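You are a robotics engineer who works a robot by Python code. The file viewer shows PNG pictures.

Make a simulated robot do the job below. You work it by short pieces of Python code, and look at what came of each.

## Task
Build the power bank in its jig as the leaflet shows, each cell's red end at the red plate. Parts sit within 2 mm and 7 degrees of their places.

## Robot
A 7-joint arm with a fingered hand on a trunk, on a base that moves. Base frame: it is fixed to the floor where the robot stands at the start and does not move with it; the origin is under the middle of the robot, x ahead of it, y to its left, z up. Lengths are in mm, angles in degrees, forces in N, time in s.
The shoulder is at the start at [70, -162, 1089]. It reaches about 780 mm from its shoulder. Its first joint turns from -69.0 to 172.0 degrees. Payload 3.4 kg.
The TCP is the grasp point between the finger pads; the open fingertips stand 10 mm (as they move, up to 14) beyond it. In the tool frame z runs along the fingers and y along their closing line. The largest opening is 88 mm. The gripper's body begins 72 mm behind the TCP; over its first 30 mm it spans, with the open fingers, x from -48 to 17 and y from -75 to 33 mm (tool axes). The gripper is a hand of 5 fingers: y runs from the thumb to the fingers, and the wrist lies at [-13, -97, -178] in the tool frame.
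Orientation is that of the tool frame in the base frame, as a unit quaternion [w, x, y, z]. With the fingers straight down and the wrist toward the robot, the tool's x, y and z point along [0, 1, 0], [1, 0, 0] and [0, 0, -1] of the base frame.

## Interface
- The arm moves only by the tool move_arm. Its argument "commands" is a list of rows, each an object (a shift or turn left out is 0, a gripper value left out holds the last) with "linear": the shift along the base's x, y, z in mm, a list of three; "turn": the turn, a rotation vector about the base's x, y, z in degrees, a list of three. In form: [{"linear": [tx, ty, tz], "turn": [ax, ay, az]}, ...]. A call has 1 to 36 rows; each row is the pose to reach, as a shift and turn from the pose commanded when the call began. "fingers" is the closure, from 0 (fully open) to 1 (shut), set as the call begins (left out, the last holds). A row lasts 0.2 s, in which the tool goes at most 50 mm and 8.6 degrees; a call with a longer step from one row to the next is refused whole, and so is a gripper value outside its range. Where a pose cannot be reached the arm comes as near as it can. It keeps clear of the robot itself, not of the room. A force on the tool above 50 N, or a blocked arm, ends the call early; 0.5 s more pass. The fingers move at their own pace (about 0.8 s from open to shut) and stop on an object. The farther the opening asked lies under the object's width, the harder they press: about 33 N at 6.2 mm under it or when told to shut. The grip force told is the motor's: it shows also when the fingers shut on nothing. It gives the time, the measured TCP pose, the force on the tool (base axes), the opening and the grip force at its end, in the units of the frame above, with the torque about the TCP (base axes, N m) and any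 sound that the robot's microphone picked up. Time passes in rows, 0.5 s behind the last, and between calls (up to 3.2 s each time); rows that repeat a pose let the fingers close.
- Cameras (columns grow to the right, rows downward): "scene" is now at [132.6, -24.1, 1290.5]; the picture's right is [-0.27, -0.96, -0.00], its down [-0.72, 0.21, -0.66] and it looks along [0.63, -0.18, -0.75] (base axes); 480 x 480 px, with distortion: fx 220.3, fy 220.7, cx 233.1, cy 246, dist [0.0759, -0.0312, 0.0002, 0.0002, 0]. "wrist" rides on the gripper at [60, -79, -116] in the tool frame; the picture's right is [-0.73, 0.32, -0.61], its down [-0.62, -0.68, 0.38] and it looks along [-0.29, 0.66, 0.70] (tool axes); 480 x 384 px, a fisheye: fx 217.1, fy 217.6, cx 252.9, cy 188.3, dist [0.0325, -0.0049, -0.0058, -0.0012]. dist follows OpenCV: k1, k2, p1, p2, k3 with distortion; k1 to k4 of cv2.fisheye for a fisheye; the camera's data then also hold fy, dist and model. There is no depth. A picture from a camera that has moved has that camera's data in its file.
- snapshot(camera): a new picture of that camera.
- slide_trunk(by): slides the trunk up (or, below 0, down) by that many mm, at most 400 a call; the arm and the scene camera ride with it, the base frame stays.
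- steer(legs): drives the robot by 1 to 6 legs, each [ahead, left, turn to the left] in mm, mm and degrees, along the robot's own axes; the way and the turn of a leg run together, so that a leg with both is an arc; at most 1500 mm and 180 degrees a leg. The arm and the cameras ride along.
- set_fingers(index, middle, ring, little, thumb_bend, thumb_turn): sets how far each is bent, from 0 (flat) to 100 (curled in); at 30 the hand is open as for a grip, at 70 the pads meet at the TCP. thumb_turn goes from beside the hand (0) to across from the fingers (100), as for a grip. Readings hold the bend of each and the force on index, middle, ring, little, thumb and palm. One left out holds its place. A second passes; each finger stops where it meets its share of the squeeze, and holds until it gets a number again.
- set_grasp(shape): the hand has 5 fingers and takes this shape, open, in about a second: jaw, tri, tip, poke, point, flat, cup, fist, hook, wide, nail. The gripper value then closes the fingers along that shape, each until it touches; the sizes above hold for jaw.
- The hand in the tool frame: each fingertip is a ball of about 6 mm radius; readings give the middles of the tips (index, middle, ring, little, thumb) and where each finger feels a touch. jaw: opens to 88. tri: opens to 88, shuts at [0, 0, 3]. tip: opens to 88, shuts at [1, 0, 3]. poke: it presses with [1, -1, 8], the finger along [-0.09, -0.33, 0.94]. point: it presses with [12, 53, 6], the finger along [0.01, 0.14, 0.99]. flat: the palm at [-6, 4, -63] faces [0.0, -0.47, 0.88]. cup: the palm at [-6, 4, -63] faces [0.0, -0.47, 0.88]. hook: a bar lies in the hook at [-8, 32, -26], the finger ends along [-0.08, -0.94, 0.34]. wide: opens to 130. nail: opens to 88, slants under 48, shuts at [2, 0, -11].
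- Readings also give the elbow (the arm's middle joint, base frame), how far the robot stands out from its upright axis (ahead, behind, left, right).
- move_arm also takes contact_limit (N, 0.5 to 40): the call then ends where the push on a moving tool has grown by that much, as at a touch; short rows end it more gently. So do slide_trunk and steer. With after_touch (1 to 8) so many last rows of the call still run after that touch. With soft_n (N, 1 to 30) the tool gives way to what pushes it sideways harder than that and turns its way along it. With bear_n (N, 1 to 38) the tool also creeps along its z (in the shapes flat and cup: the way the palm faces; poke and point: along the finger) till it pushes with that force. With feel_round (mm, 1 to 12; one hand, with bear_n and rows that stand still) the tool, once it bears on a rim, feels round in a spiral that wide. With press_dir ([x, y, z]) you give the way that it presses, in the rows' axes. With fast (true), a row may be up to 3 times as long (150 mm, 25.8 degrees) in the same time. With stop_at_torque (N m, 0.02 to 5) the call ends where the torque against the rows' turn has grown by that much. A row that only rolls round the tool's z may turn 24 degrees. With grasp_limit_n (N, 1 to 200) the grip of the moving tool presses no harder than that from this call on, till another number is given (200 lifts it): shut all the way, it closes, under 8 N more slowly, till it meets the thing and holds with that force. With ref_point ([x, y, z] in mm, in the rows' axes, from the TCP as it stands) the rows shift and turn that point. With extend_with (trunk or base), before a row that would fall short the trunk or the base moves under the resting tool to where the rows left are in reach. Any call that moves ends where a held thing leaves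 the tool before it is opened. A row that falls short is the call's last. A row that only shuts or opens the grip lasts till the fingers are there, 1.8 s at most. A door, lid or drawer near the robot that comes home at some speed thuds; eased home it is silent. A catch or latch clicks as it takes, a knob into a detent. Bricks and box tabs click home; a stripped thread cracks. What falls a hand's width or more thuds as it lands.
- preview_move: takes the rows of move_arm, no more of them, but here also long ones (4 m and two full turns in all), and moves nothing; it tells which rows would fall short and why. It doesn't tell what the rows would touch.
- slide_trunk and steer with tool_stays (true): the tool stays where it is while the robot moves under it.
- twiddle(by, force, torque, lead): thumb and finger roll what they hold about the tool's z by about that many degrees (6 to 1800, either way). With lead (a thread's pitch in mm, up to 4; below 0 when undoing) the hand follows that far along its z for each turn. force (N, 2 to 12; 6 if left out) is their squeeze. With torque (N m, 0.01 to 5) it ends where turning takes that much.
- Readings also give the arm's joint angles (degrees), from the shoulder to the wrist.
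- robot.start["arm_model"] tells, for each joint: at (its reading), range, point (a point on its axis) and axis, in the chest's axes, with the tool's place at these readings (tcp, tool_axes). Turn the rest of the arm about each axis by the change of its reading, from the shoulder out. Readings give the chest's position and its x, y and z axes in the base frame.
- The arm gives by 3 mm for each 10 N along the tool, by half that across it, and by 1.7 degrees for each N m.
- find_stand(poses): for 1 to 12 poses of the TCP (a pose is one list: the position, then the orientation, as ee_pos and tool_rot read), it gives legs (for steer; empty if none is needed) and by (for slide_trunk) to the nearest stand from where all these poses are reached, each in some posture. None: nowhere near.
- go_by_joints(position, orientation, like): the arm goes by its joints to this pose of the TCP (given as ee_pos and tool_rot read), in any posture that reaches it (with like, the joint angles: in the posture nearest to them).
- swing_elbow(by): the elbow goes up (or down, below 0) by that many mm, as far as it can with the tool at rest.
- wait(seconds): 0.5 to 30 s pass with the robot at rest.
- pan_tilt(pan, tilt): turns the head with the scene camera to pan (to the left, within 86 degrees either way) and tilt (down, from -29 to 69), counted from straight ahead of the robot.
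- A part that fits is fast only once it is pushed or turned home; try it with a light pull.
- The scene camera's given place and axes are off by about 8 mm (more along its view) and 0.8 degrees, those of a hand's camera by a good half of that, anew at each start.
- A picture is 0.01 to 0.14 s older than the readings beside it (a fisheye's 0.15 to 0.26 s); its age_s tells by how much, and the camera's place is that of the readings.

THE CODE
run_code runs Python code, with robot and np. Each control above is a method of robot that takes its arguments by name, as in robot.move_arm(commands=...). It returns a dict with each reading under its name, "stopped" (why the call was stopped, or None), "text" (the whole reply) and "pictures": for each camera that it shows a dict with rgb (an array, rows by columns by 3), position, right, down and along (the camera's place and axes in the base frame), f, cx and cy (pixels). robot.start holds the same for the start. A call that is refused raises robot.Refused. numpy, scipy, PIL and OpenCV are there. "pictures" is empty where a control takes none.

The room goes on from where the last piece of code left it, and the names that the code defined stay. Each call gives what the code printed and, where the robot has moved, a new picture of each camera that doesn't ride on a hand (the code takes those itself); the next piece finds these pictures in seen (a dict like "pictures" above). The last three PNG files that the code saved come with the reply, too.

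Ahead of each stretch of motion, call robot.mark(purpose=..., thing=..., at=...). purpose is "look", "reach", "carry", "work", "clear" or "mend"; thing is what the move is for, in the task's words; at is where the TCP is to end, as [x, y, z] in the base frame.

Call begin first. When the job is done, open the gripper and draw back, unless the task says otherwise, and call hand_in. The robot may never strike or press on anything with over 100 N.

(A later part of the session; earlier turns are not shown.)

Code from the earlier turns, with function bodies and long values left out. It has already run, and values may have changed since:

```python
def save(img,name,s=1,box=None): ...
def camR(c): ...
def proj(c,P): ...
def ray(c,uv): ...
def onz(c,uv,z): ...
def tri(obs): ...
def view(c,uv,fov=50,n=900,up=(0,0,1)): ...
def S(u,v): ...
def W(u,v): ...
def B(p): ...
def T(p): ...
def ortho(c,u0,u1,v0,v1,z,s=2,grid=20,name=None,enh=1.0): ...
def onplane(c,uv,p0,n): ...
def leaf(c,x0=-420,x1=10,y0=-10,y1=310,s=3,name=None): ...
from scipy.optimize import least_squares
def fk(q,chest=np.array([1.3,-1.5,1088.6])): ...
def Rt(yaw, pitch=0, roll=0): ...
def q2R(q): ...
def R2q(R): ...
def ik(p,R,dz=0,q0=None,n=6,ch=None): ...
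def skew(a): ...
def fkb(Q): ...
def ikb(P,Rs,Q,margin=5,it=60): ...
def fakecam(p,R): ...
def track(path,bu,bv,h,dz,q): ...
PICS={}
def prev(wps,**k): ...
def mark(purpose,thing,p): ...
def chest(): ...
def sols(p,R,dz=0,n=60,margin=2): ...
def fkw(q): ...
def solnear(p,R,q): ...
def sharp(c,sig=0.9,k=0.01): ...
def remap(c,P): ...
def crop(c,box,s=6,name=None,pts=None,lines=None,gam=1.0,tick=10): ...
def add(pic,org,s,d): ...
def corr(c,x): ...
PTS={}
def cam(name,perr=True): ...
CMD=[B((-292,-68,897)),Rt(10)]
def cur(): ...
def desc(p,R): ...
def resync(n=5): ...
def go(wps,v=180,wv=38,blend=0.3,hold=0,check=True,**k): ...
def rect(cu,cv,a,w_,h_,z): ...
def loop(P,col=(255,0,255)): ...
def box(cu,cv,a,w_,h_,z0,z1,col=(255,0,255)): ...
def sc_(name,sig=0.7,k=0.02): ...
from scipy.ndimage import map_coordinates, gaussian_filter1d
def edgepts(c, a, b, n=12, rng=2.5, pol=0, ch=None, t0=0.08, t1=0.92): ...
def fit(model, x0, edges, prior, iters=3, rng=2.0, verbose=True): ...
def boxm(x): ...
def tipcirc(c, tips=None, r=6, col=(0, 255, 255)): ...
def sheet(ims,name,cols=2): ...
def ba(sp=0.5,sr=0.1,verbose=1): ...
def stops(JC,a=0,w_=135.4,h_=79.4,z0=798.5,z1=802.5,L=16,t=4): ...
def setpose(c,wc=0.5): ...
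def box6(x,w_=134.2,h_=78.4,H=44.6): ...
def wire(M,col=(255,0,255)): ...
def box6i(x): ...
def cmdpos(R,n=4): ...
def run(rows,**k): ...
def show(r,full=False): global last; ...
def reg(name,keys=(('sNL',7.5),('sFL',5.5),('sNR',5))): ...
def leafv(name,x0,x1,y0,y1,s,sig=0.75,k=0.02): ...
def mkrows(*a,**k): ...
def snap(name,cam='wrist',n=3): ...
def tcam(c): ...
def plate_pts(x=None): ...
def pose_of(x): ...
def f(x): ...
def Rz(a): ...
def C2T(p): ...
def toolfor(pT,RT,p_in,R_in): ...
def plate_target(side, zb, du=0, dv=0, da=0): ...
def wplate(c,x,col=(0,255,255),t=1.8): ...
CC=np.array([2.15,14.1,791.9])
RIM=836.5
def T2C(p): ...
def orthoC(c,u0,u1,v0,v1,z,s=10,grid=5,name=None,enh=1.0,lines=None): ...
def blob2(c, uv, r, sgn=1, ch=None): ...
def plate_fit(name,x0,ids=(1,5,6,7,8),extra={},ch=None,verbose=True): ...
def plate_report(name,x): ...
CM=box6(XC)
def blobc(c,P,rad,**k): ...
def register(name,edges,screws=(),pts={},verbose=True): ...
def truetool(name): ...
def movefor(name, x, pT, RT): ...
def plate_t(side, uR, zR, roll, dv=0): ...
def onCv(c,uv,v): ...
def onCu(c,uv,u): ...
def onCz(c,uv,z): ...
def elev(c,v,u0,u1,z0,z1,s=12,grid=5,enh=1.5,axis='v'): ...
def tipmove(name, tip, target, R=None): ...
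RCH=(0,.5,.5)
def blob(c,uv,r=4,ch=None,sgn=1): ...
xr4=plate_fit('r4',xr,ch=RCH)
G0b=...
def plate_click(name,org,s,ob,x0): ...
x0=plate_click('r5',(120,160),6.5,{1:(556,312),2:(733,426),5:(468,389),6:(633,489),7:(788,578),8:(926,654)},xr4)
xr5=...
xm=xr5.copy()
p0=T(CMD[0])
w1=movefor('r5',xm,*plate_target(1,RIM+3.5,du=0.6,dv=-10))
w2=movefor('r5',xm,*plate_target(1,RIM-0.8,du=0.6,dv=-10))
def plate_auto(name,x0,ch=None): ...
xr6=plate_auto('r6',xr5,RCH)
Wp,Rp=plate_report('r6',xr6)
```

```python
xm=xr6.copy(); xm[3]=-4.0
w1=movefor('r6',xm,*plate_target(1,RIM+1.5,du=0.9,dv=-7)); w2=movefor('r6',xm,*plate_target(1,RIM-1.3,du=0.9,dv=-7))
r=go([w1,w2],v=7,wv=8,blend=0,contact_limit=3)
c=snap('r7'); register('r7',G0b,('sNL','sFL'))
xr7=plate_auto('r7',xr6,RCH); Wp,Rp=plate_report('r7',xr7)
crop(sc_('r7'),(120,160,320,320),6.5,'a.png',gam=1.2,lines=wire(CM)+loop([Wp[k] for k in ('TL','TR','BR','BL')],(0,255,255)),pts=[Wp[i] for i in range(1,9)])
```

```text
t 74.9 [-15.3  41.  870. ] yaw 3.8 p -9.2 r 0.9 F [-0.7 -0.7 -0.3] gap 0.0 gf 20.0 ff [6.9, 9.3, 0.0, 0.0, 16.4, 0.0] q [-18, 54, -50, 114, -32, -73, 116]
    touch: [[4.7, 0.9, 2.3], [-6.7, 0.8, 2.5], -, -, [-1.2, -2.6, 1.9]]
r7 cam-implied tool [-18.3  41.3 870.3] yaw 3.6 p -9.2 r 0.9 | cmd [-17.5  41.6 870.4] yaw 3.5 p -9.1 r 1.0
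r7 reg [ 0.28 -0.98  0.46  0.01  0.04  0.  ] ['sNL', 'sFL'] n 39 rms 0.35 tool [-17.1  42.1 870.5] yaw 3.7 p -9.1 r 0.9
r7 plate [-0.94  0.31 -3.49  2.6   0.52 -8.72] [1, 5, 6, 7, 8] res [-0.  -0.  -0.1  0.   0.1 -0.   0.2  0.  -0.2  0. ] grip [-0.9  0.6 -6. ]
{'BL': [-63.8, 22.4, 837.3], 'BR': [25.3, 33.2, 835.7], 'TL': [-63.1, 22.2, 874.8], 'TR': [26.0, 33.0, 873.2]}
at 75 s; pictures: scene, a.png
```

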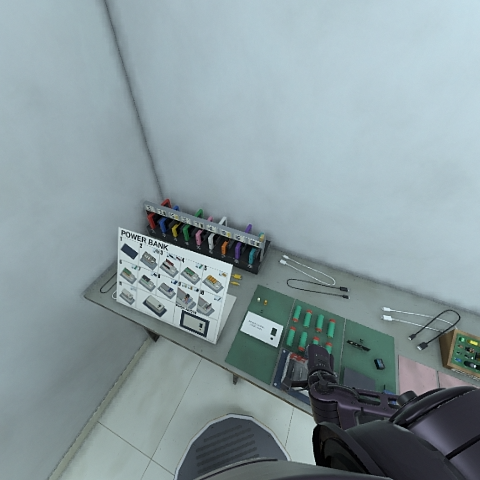

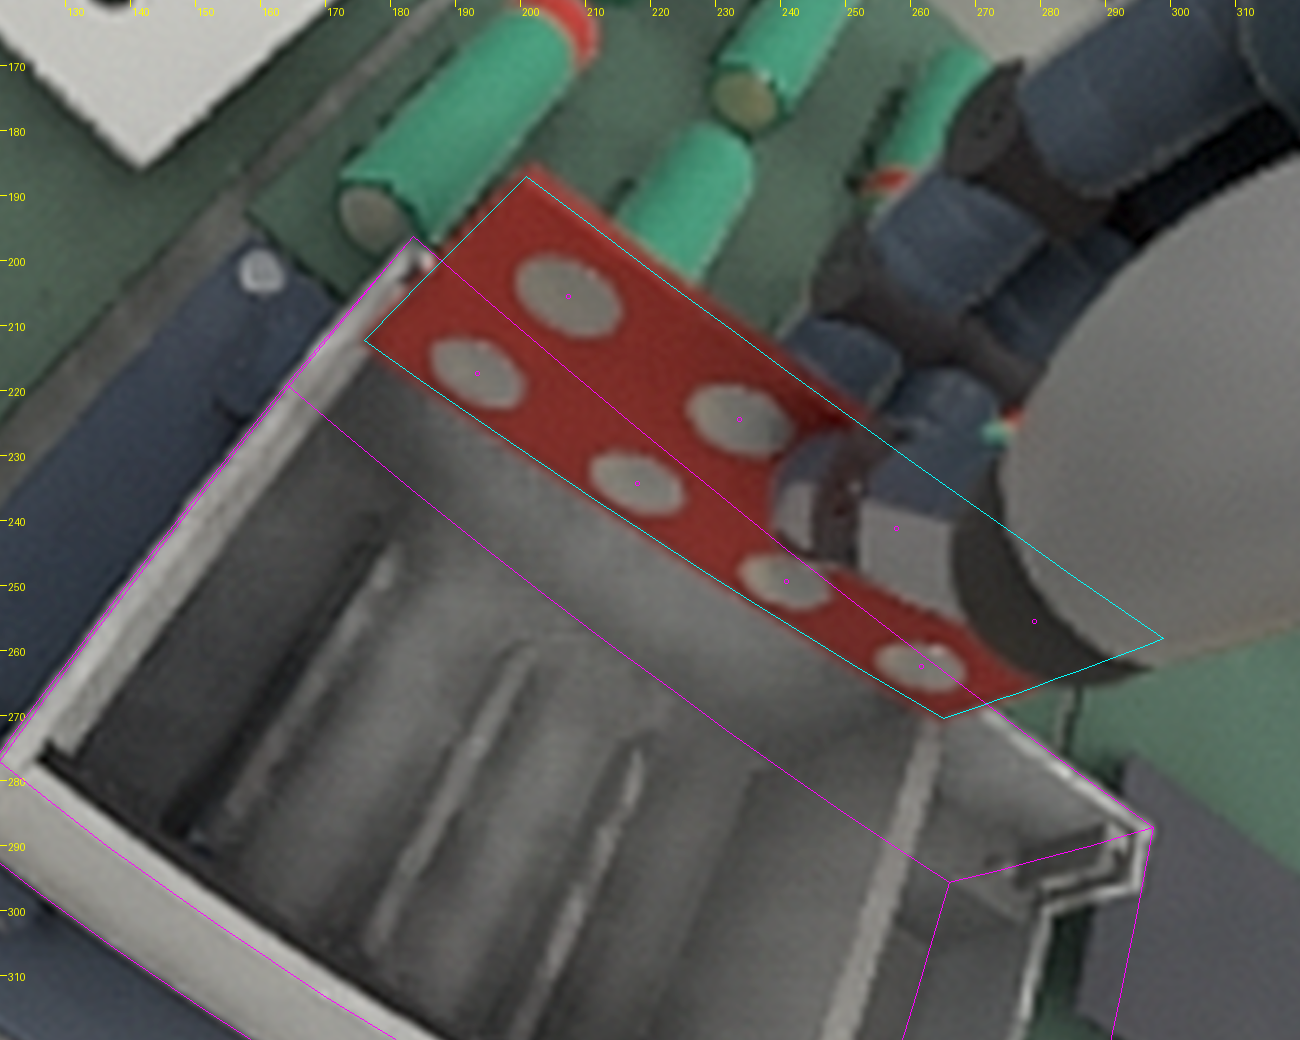

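```python
xm=xr7.copy(); xm[3]=0.0
w1=movefor('r7',xm,*plate_target(1,RIM-0.9,du=0.2,dv=-5)); w2=movefor('r7',xm,*plate_target(1,RIM-1.0,du=-0.2,dv=0.9))
r=go([w1,w2],v=7,wv=5,blend=0,contact_limit=4)
c=snap('r8'); register('r8',G0b,('sNL','sFL'))
xr8=plate_auto('r8',xr7,RCH); Wp,Rp=plate_report('r8',xr8)
crop(sc_('r8'),(160,180,290,295),10,'a.png',gam=1.2,pts=[Wp[i] for i in range(1,9)])
```

```text
t 77.0 [-17.7  47.8 871.5] yaw -0.8 p -8.4 r -0.2 F [ 2.4 -0.9  0.8] gap 0.0 gf 20.1 ff [8.1, 9.7, 0.0, 0.0, 18.6, 0.0] q [-26, 45, -34, 114, -31, -71, 104]
    touch: [[8.4, -1.0, 2.2], [-9.1, 0.3, 2.1], -, -, [0.0, -1.8, 3.2]]
r8 cam-implied tool [-17.8  48.8 870.7] yaw -0.8 p -8.4 r -0.2 | cmd [-18.5  49.4 869.4] yaw -0.8 p -8.7 r -0.4
r8 reg [-0.69  0.98  0.21  0.09  0.11  0.01] ['sNL', 'sFL'] n 39 rms 0.27 tool [-17.7  47.5 869.7] yaw -0.8 p -8.3 r -0.2
r8 plate [ -0.59  -0.13  -3.61   4.97   1.5  -10.23] [1, 5, 6, 7, 8] res [-0.1 -0.  -0.1  0.   0.2 -0.   0.2  0.  -0.3 -0. ] grip [-0.4  1.3 -6. ]
{'BL': [-64.6, 27.4, 836.3], 'BR': [24.9, 35.0, 835.4], 'TL': [-64.3, 28.7, 873.7], 'TR': [25.1, 36.4, 872.8]}
at 77 s; pictures: scene, a.png
```

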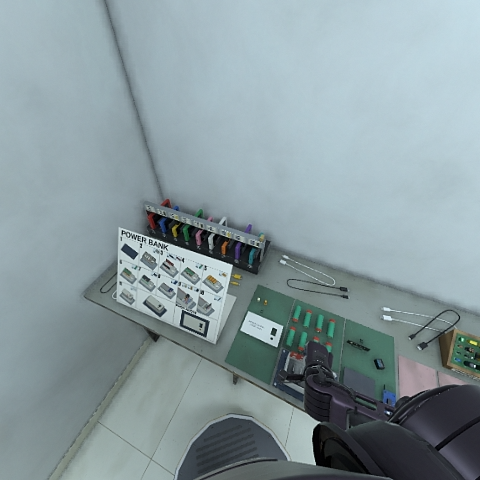

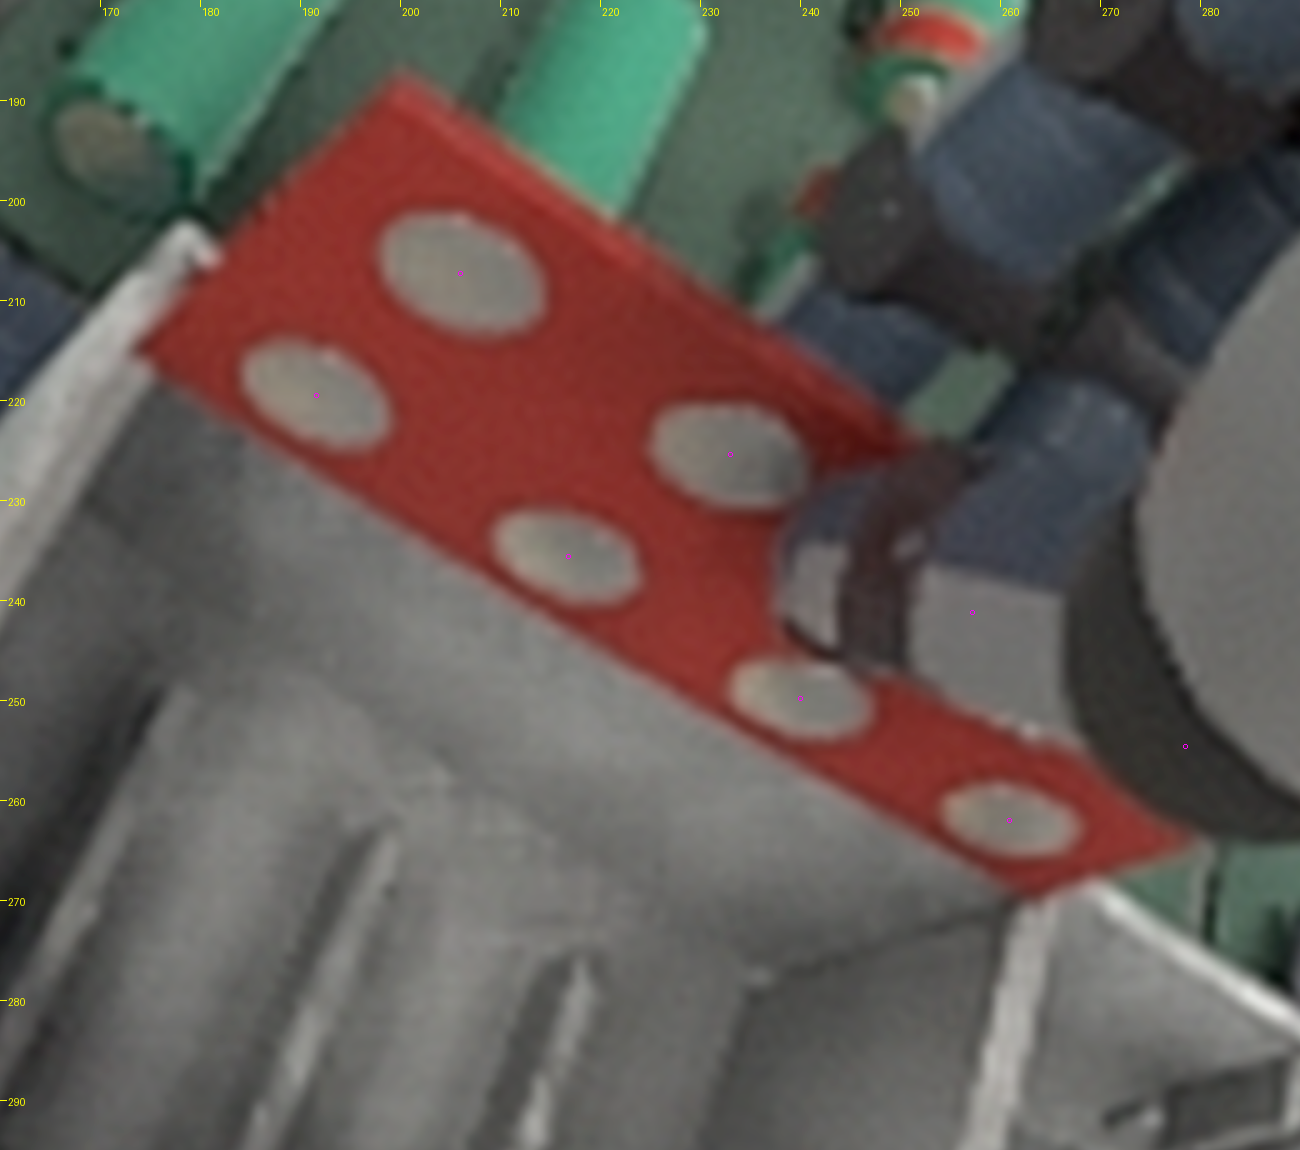

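```python
xm=xr8.copy(); xm[3]=6.5
w1=movefor('r8',xm,*plate_target(1,RIM-0.7,du=0.6,dv=0.7))
print(desc(B(w1[0]),w1[1]))
r=go([w1],v=7,wv=6,blend=0,contact_limit=5)
c=snap('r9'); register('r9',G0b,('sNL','sFL'))
xr9=plate_auto('r9',xr8,RCH); Wp,Rp=plate_report('r9',xr9)
crop(sc_('r9'),(160,180,290,295),10,'a.png',gam=1.2,pts=[Wp[i] for i in range(1,9)])
```

```text
[-17.7  52.1 869.4] yaw -7.2 p -10.8 r -0.6
t 78.7 [-16.2  52.5 869.3] yaw -7.1 p -10.9 r -0.6 F [ 0.6 -0.3  0.3] gap 0.0 gf 19.9 ff [9.2, 10.5, 0.1, 0.1, 20.3, 0.1] q [-30, 34, -23, 112, -36, -71, 98]
    touch: [[9.3, -0.7, 1.8], [-6.7, 0.6, 1.4], -, -, [0.7, -1.7, 2.7]]
r9 cam-implied tool [-17.1  51.8 871.1] yaw -7.2 p -11.0 r -0.5 | cmd [-17.7  52.1 869.5] yaw -7.2 p -10.8 r -0.6
r9 reg [-0.15 -0.07  0.28  0.02  0.07  0.01] ['sNL', 'sFL'] n 43 rms 0.3 tool [-16.8  52.4 869.7] yaw -7.1 p -10.9 r -0.5
r9 plate [  0.59   0.49  -3.67   7.82   2.48 -16.73] [1, 5, 6, 7, 8] res [-0.  -0.  -0.1  0.1  0.1 -0.1  0.2 -0.  -0.2  0.1] grip [ 0.8  1.2 -6. ]
{'BL': [-65.0, 32.8, 836.4], 'BR': [24.7, 35.2, 835.7], 'TL': [-64.9, 36.7, 873.7], 'TR': [24.9, 39.2, 873.0]}
at 79 s; pictures: scene, a.png
```

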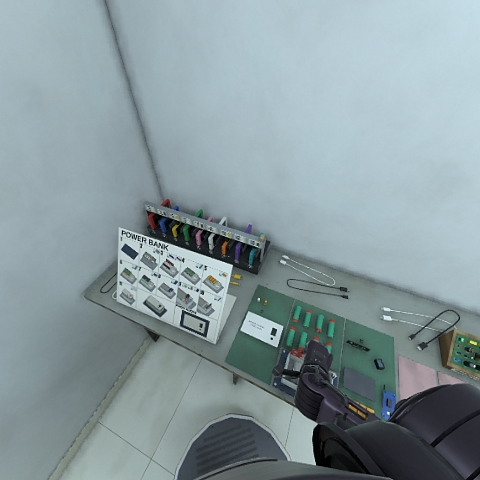

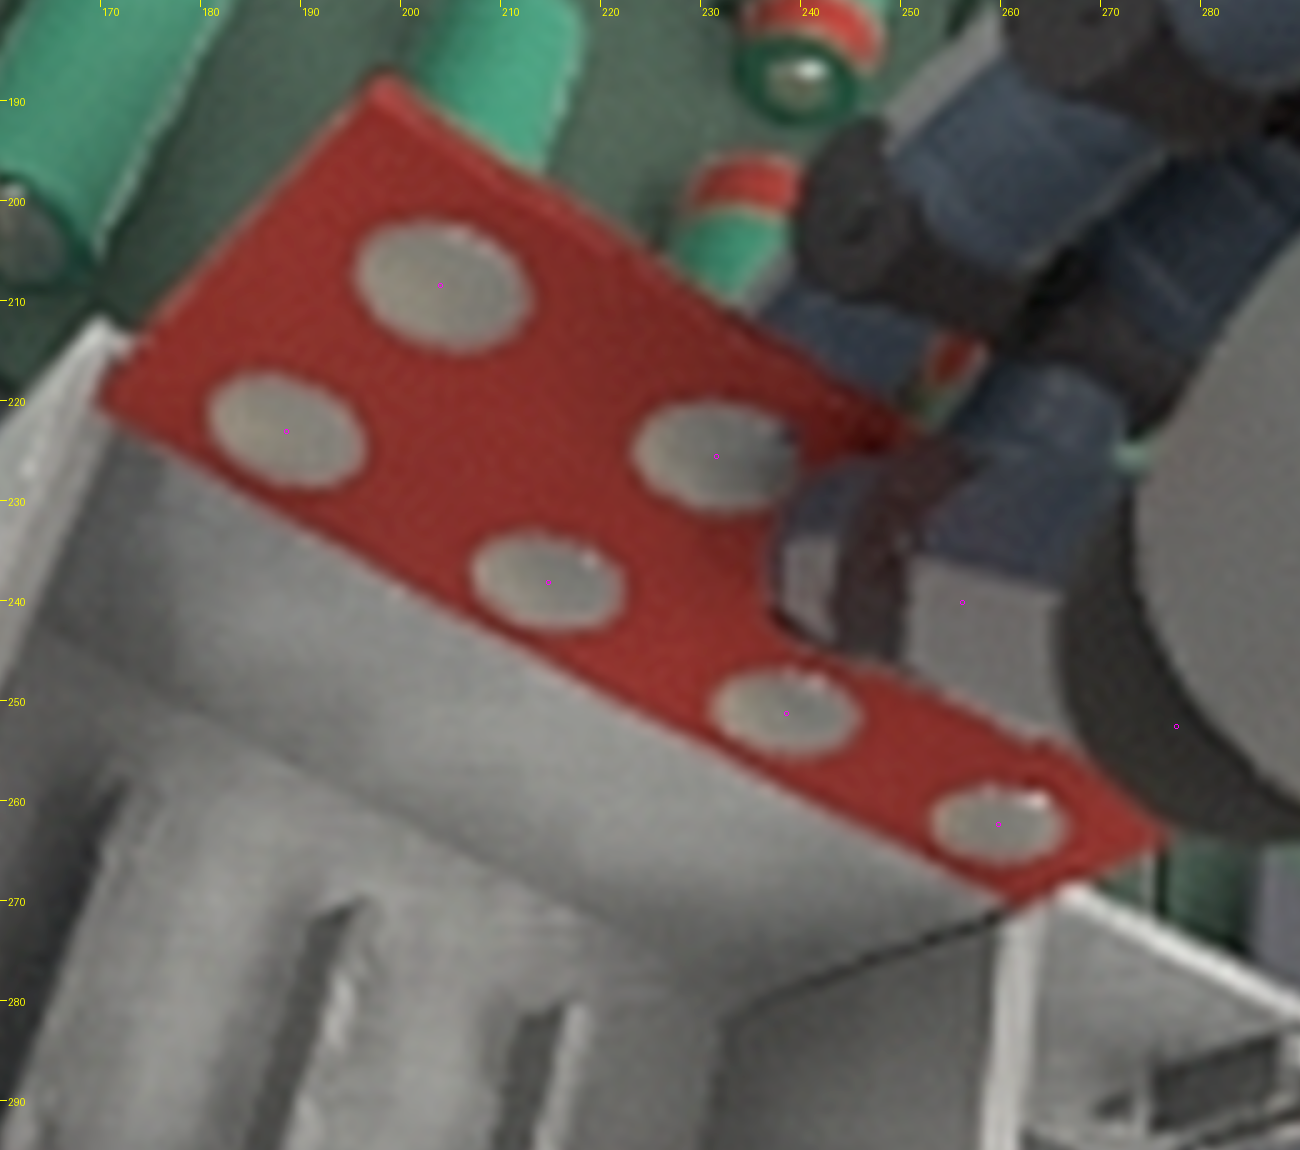

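```python
xm=xr9.copy(); xm[3]=9.5; xm[5]=-14.5
w1=movefor('r9',xm,*plate_t(1,25.0,832.3,-3.0,dv=0.8))
print(desc(B(w1[0]),w1[1]))
r=go([w1],v=5,wv=4,blend=0,contact_limit=5)
c=snap('r10'); register('r10',G0b,('sNL','sFL'))
xr10=plate_auto('r10',xr9,RCH); Wp,Rp=plate_report('r10',xr10)
crop(sc_('r10'),(160,180,290,295),10,'a.png',gam=1.2,pts=[Wp[i] for i in range(1,9)])
```

```text
[-15.8  49.6 868.2] yaw -10.5 p -14.1 r 2.8
t 81.5 [-15.2  50.3 868.1] yaw -10.4 p -14.2 r 2.6 F [ 2.1 -1.   0.4] gap 0.0 gf 20.7 ff [9.1, 11.7, 0.0, 0.0, 21.6, 0.0] q [-33, 28, -19, 110, -43, -67, 101]
    touch: [[9.7, -1.8, 0.9], [-7.0, 0.6, 1.4], -, -, [0.4, -3.4, 2.8]]
r10 cam-implied tool [-15.6  51.  868.5] yaw -10.5 p -14.2 r 2.7 | cmd [-15.8  49.6 868.2] yaw -10.5 p -14.1 r 2.8
r10 reg [ 0.01  0.78 -0.24  0.11  0.05 -0.  ] ['sNL', 'sFL'] n 43 rms 0.33 tool [-15.1  49.6 867.7] yaw -10.5 p -14.1 r 2.7
r10 plate [  0.69   0.46  -2.99   9.57   2.21 -14.48] [1, 5, 6, 7, 8] res [-0.  -0.  -0.1  0.1  0.1 -0.1  0.3 -0.  -0.2  0.1] grip [ 0.8  0.8 -5.4]
{'BL': [-64.7, 35.1, 835.3], 'BR': [25.0, 35.0, 831.3], 'TL': [-63.0, 35.2, 872.8], 'TR': [26.7, 35.1, 868.8]}
at 82 s; pictures: scene, a.png
```

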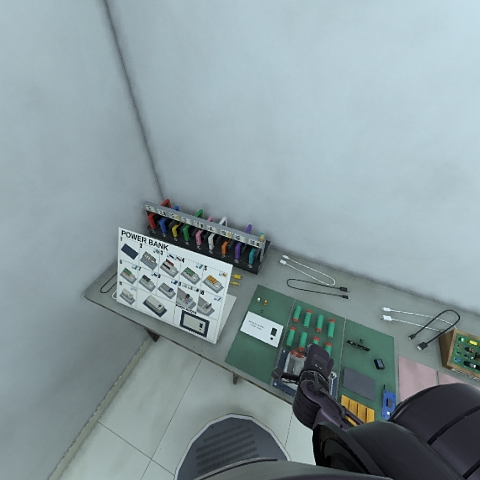

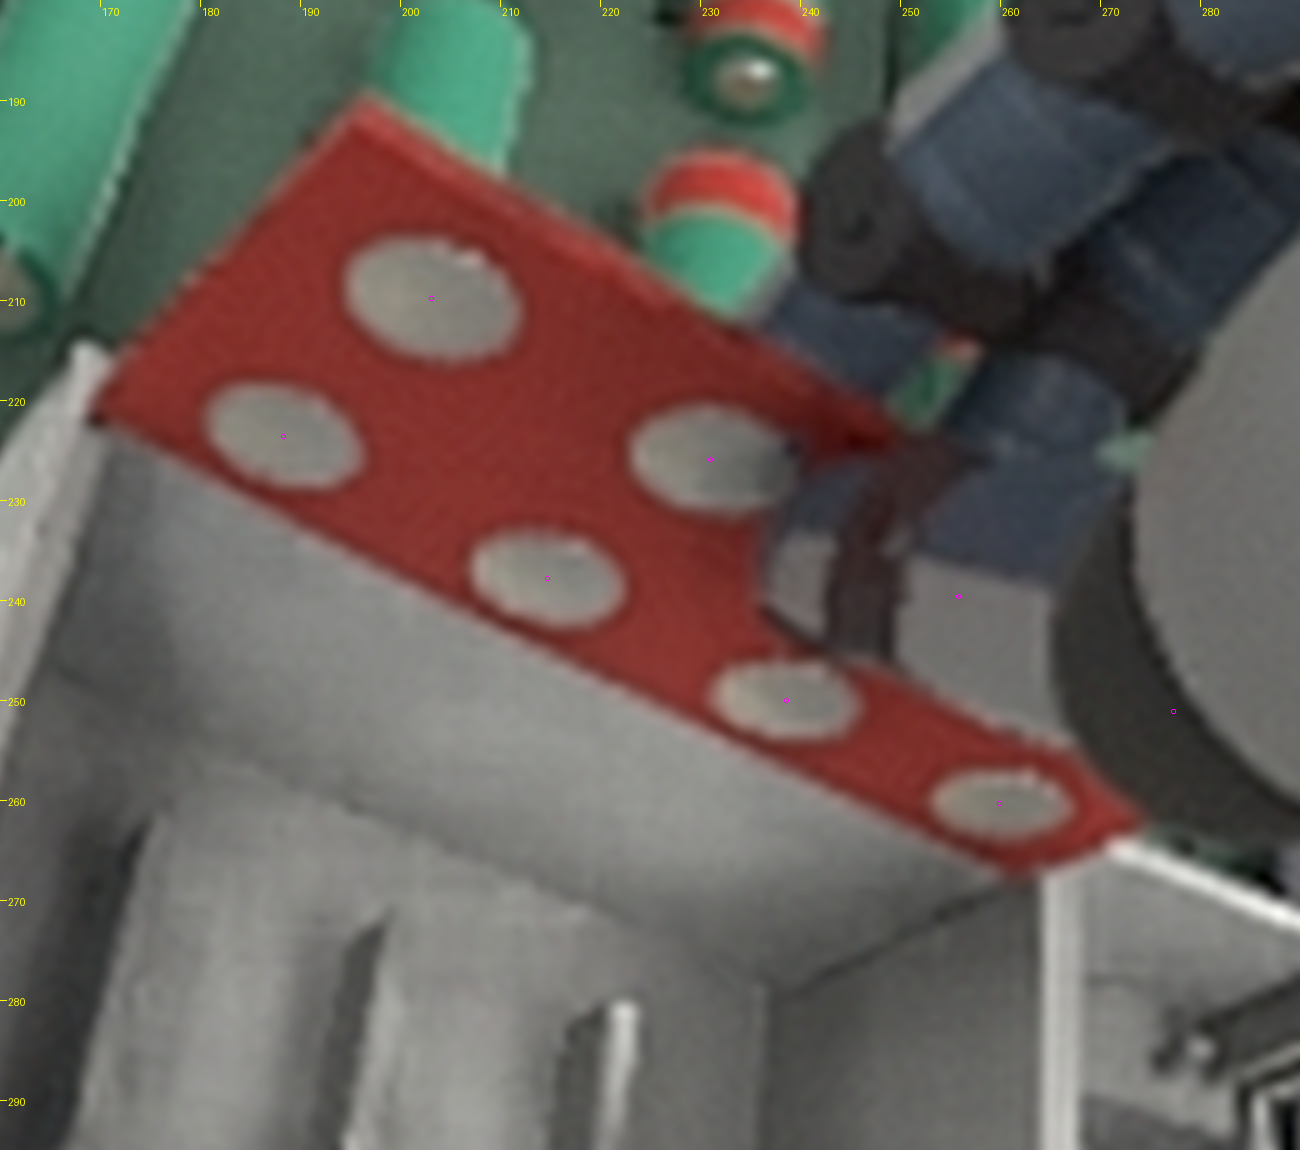

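```python
mark('carry','red plate',T(CMD[0])-[0,0,22])
w1=movefor('r10',xr10,*plate_t(1,25.5,829,-1.0,dv=0.6))
w2=movefor('r10',xr10,*plate_target(1,824,du=0.1,dv=0.4))
w3=movefor('r10',xr10,*plate_target(1,811.5,du=0.1,dv=0.4))
print(desc(B(w3[0]),w3[1]))
r=go([w1+(7,),w2+(10,),w3],v=15,wv=4,blend=0,contact_limit=6)
c=snap('r11')
if r['stopped'] is None:
    r=run([{}],fingers=0.72)
c=snap('r12'); register('r12',G0b,('sNL','sFL'))
crop(sc_('r12'),(120,140,330,320),6,'a.png',gam=1.2,lines=wire(CM))
sheet([elev(sc_('r12'),34.8,-70,35,785,845,enh=1.3)],'b.png',1)
```

```text
[-16.9  49.4 846.4] yaw -10.4 p -14.7 r 0.4
t 84.1 [-15.8  49.4 847.2] yaw -10.6 p -14.9 r 0.6 F [ 0.4 -1.   0.2] gap 0.0 gf 19.7 ff [9.1, 11.5, 0.0, 0.0, 21.3, 0.1] q [-30, 26, -20, 104, -46, -66, 102]
    touch: [[6.3, 0.1, 3.0], [-7.7, 1.4, 2.5], -, -, [1.2, -2.2, 2.8]]
r11 cam-implied tool [-16.   49.1 847.4] yaw -10.5 p -15.0 r 0.6 | cmd [-16.9  49.4 846.4] yaw -10.4 p -14.7 r 0.4
t 85.6 [-15.6  49.7 846.9] yaw -10.6 p -14.9 r 0.4 F [-0.2  0.   0. ] gap 26.8 gf 0.0 ff [0.0, 0.1, 0.0, 0.0, 0.1, 0.0] q [-30, 26, -20, 104, -46, -66, 102]
    mean force: [-0.09, -0.22, -0.14]
r12 cam-implied tool [-15.7  50.2 846.9] yaw -10.7 p -14.9 r 0.6 | cmd [-16.9  49.4 846.4] yaw -10.4 p -14.7 r 0.4
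r12 reg [-0.73 -0.42  0.16  0.03  0.11  0.03] ['sNL', 'sFL'] n 37 rms 0.32 tool [-16.6  50.2 846.3] yaw -10.6 p -14.8 r 0.6
at 86 s; pictures: scene, a.png, b.png
```

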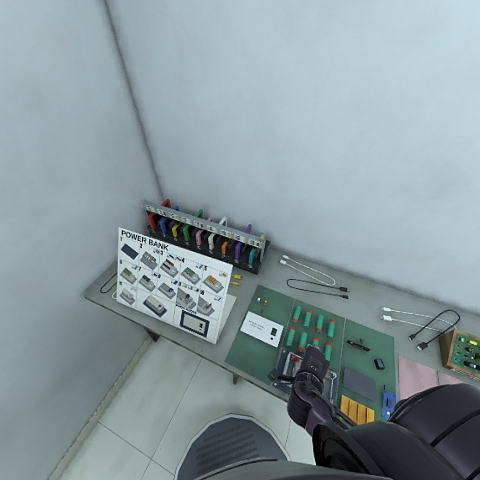

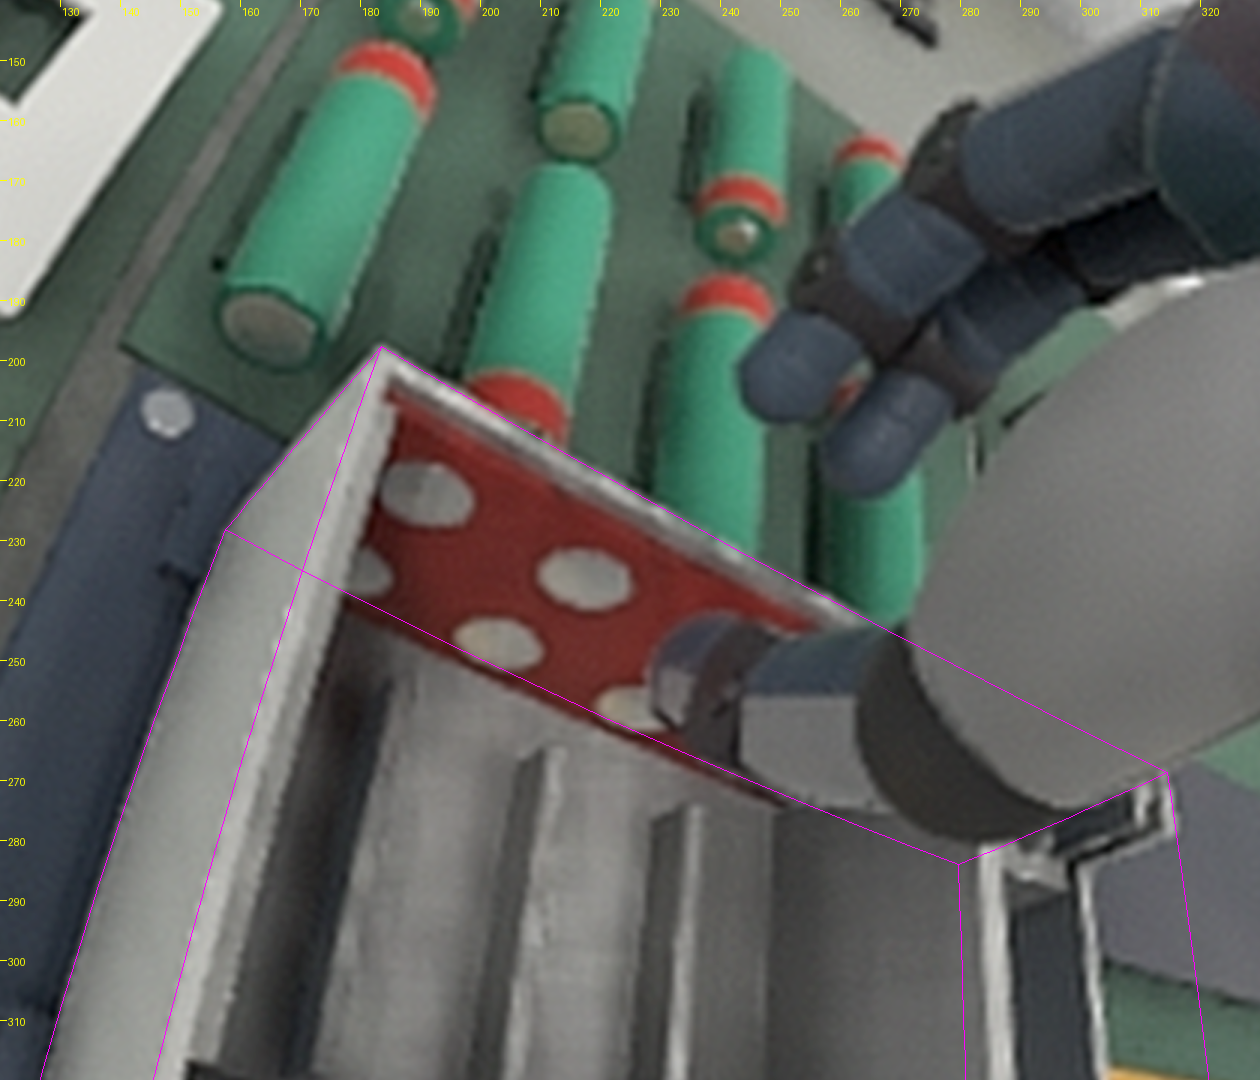

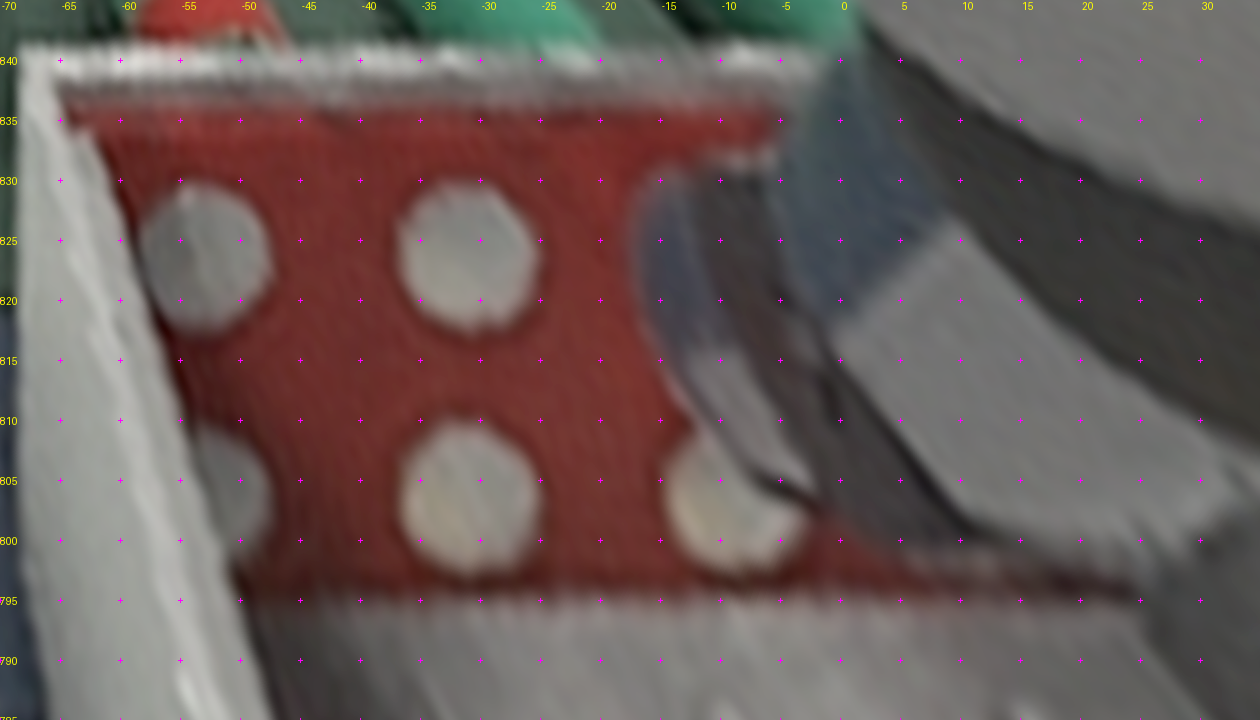

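```python
ba(sp=0.7,verbose=1)
CCold=CC.copy()
print(np.mean([PTS[k] for k in ('sNL','sNR','sFL','sFR')],0))
ims=[ortho(sc_(k),-100,80,70,260,791.4,3.8,10,None,enh=1.1) for k in ('r3','k1','r1','s2')]
sheet(ims,'a.png')
```

```text
wrist [ 0.32  1.12  5.61 -0.03  0.27 -0.01] [0.52 0.5  0.66 0.1  0.11 0.09] tool [-2.56  3.03  4.14]
scene [-0.57  2.15  7.07 -0.26 -0.48 -0.13]
tips [[0.3, 0.5], [-0.2, -1.1], [-0.4, 0.5], [0.9, 1.1]]
{'c1': [-0.13, 0.33, -0.69, -0.05, 0.05, -0.05], 'c2': [-0.3, -0.08, 0.08, -0.01, 0.03, 0.02], 'c4': [-0.47, 0.3, 0.04, -0.0, 0.03, 0.05], 'c5': [0.24, -0.25, -0.38, -0.01, -0.01, 0.01], 'c6': [-0.17, 0.17, 0.37, -0.01, 0.01, 0.01], 'c7': [0.62, -0.2, -0.41, 0.02, -0.03, 0.02], 'c8': [0.1, 0.13, 0.5, 0.02, -0.03, 0.02], 'k1': [0.02, 0.62, -0.64, 0.02, 0.01, -0.0], 'k2': [0.12, -1.13, 0.87, -0.02, -0.02, -0.01], 'k5': [-0.17, -0.01, 0.3, 0.06, -0.02, -0.09], 'l1': [1.68, 0.87, 0.42, 0.03, -0.02, -0.03], 'l2': [-0.35, 0.25, 0.05, -0.02, 0.06, 0.05], 'r1': [0.25, -0.47, -0.09, 0.0, -0.01, 0.05], 's0': [-0.43, 0.26, -0.51, 0.01, -0.04, 0.01], 's2': [0.36, -0.01, 0.78, -0.03, 0.01, -0.02], 'w0': [0.33, -0.76, 0.11, -0.05, -0.1, -0.13]}
lH [-126.9   85.2  793.3] 
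m1NL [-244.3  -41.   782.1] 
m3NL [ 96.  -44.1 781.9] {'c4': 1.1, 'c8': 0.4, 'k5': 0.4, 's0': 0.2, 'w0': 0.1}
r1 [-223.3  166.9  812.2] 
r4 [-156.3  166.3  812.3] 
sFL [-77.8  64.6 792.8] 
sFR [ 82.8  63.2 792.8] 
sNL [-78.3 -35.6 792.8] 
sNR [ 82.  -37.  792.8] 
[  2.17033235  13.81039524 792.82697552]
at 86 s; pictures: a.png
```

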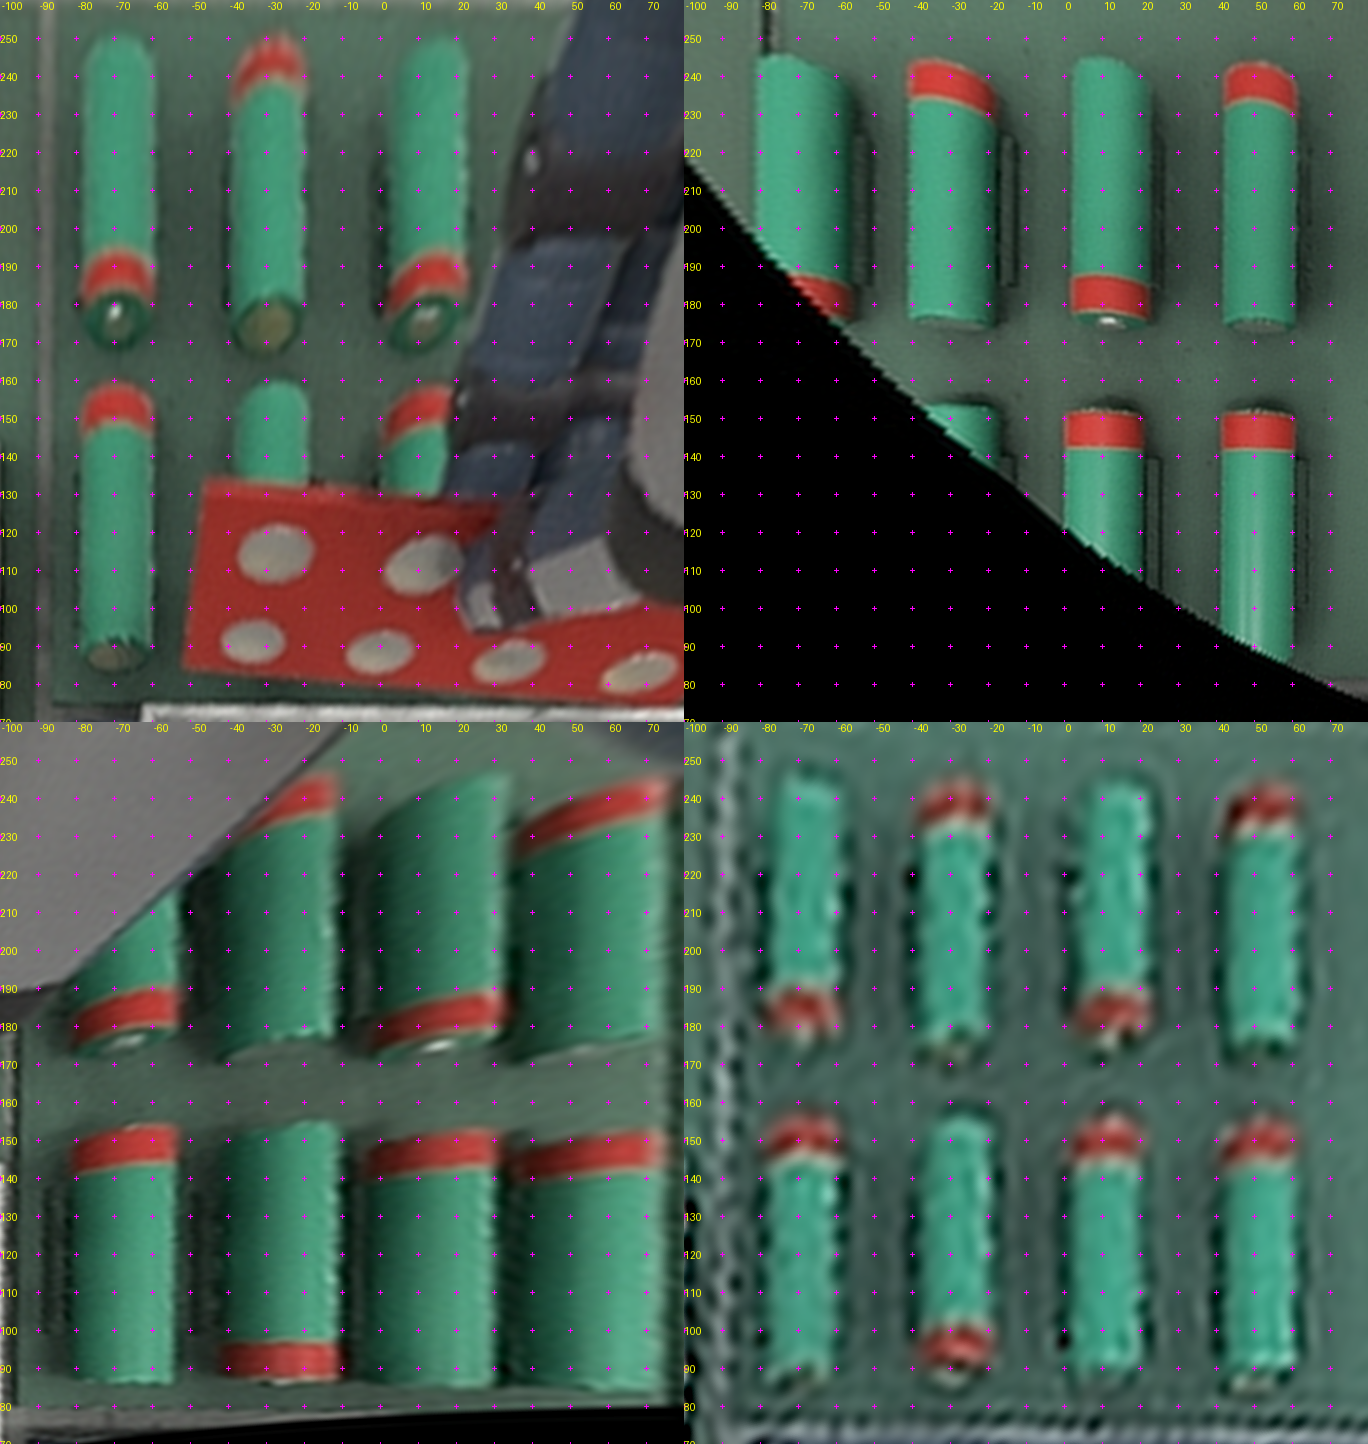

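```python
CR=9.15; CL=65.0
def cell_curves(c,C,a,L=None,r=None,band=(1.0,10.5)):
    # C centre, a unit axis toward the red end (table frame); returns dict of polylines
    L=L or CL; r=r or CR; Oc=T(c['position']); d=(C-Oc)-((C-Oc)@a)*a; D=np.linalg.norm(d); dh=d/D; n=np.cross(a,dh); out={}
    t=np.linspace(-L/2,L/2,33)[:,None]
    for nm,s in (('s+',1),('s-',-1)): out[nm]=C+t*a+r*(s*n*np.sqrt(1-(r/D)**2)-dh*r/D)
    ph=np.radians(np.linspace(-75,75,21))[:,None]; arc=r*(-dh*np.cos(ph)+n*np.sin(ph))
    out['neg']=C-a*L/2+arc; out['pos']=C+a*L/2+arc; out['band']=C+a*(L/2-band[1])+arc
    out['negb']=C-a*L/2-arc; out['posb']=C+a*L/2-arc
    return out
def curve_edges(c,P,idx,rng=2.5):
    im=c['raw'] if 'raw' in c else c['rgb'].astype(float); uv=proj(c,B(P)); out=[]
    for i in idx:
        d=uv[min(i+1,len(uv)-1)]-uv[max(i-1,0)]; d/=np.linalg.norm(d); nn=np.array([-d[1],d[0]]); s=np.arange(-rng-1,rng+1.01,0.1)
        if not(3<uv[i,0]<im.shape[1]-4 and 3<uv[i,1]<im.shape[0]-4): continue
        pr=np.array([map_coordinates(im[...,k],[uv[i,1]+s*nn[1],uv[i,0]+s*nn[0]],order=3,prefilter=False) for k in range(3)])
        g=np.linalg.norm(np.gradient(pr,0.1,axis=1),axis=0); j=10+np.argmax(g[10:-10])
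        if 10<j<len(s)-11 and g[j]>6: out.append((i,uv[i]+s[j]*nn,nn))
    return out
def axis_of(yaw,tilt=0): return np.array([-np.sin(np.radians(yaw))*np.cos(np.radians(tilt)),np.cos(np.radians(yaw))*np.cos(np.radians(tilt)),np.sin(np.radians(tilt))])
def cell_fit(x0,views,prior,rng=2.5,iters=3,verbose=True):
    # x = u,v,z,yaw,tilt,L,r,bandpos ; views: (pic,curve,indices)
    x=np.array(x0,float); x0=x.copy(); cams={v[0]:cam(v[0]) for v in views}
    def cur_(x): return {k:cell_curves(cams[k],x[:3],axis_of(x[3],x[4]),x[5],x[6],(1,x[7])) for k in cams}
    for it in range(iters):
        K=cur_(x); D=[curve_edges(cams[p],K[p][cv],idx,rng if it<iters-1 else 1.5) for p,cv,idx in views]
        def parts(x):
            K=cur_(x); return [((proj(cams[p],B(K[p][cv][[e[0] for e in d]]))-np.array([e[1] for e in d]))*np.array([e[2] for e in d])).sum(1) if d else np.zeros(0) for (p,cv,idx),d in zip(views,D)]
        o=least_squares(lambda x:np.concatenate([r/0.5 for r in parts(x)]+[(x-x0)/np.array(prior)]),x,loss='cauchy'); x=o.x
    if verbose: print('cell',x.round(2),[(v[0],v[1],len(r),round(float(np.median(r)),1) if len(r) else None) for v,r in zip(views,parts(x))])
    return x
def cell_lines(c,x,col=(255,0,255)):
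    K=cell_curves(c,np.array(x[:3]),axis_of(x[3],x[4]),*( (x[5],x[6],(1,x[7])) if len(x)>5 else ())); L=[]
    for k,P in K.items():
        P=P[[0,-1]] if k[0]=='s' else P[::2]
        L+=[(P[i],P[i+1],col) for i in range(len(P)-1)]
    return L
S_=range(3,30,2); A_=range(3,18,2)
def allv(p,cv=('s+','s-','neg','pos','band')): return [(p,k,S_ if k[0]=='s' else A_) for k in cv]
CELLS={}
spec={'A':((-69,120,0),['r1','r3','r12']),'B':((-29,120,180),['r1','r12']),'C':((11,119.5,0),['r1','k1']),'D':((51,119,0),['r1','k1']),
'E':((-69,208.5,180),['r3']),'F':((-29,208,0),['r3','k1']),'G':((11,208,180),['r3','k1','r1']),'H':((51,207.5,0),['k1','r1'])}
for k,((u,v,y),ps) in spec.items():
    CELLS[k]=cell_fit([u,v,791.4,y-0.5,0,65,9.15,10.5],sum([allv(p) for p in ps],[]),[3,3,0.7,1,0.2,1.5,.3,1.5],verbose=False); print(k,CELLS[k].round(1))
sheet([crop(sc_('r1'),(260,250,380,384),6,lines=sum([cell_lines(cam('r1'),x) for x in CELLS.values()],[])),crop(sc_('k1'),(10,60,160,250),4.2,lines=sum([cell_lines(cam('k1'),x) for x in CELLS.values()],[]))],'a.png')
```

```text
A [-69.2 118.4 792.3  -0.3   0.   63.7   9.2   9.2]
B [-28.9 118.8 792.5 179.6   0.   63.7   9.2   9.4]
C [ 11.  118.2 792.3  -0.1  -0.   65.3   9.    9.2]
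D [ 50.6 117.8 789.9  -0.3  -0.   66.1   9.2   9.4]
E [-68.7 206.3 791.3 179.8   0.   64.4   9.4   9.8]
F [-29.5 206.3 791.1  -0.2  -0.   63.7   9.    8.8]
G [ 12.8 206.5 791.8 180.    0.   62.9   9.1   9.1]
H [ 52.1 204.9 792.7  -0.3  -0.   63.    9.2   9.2]
at 86 s; pictures: a.png
```

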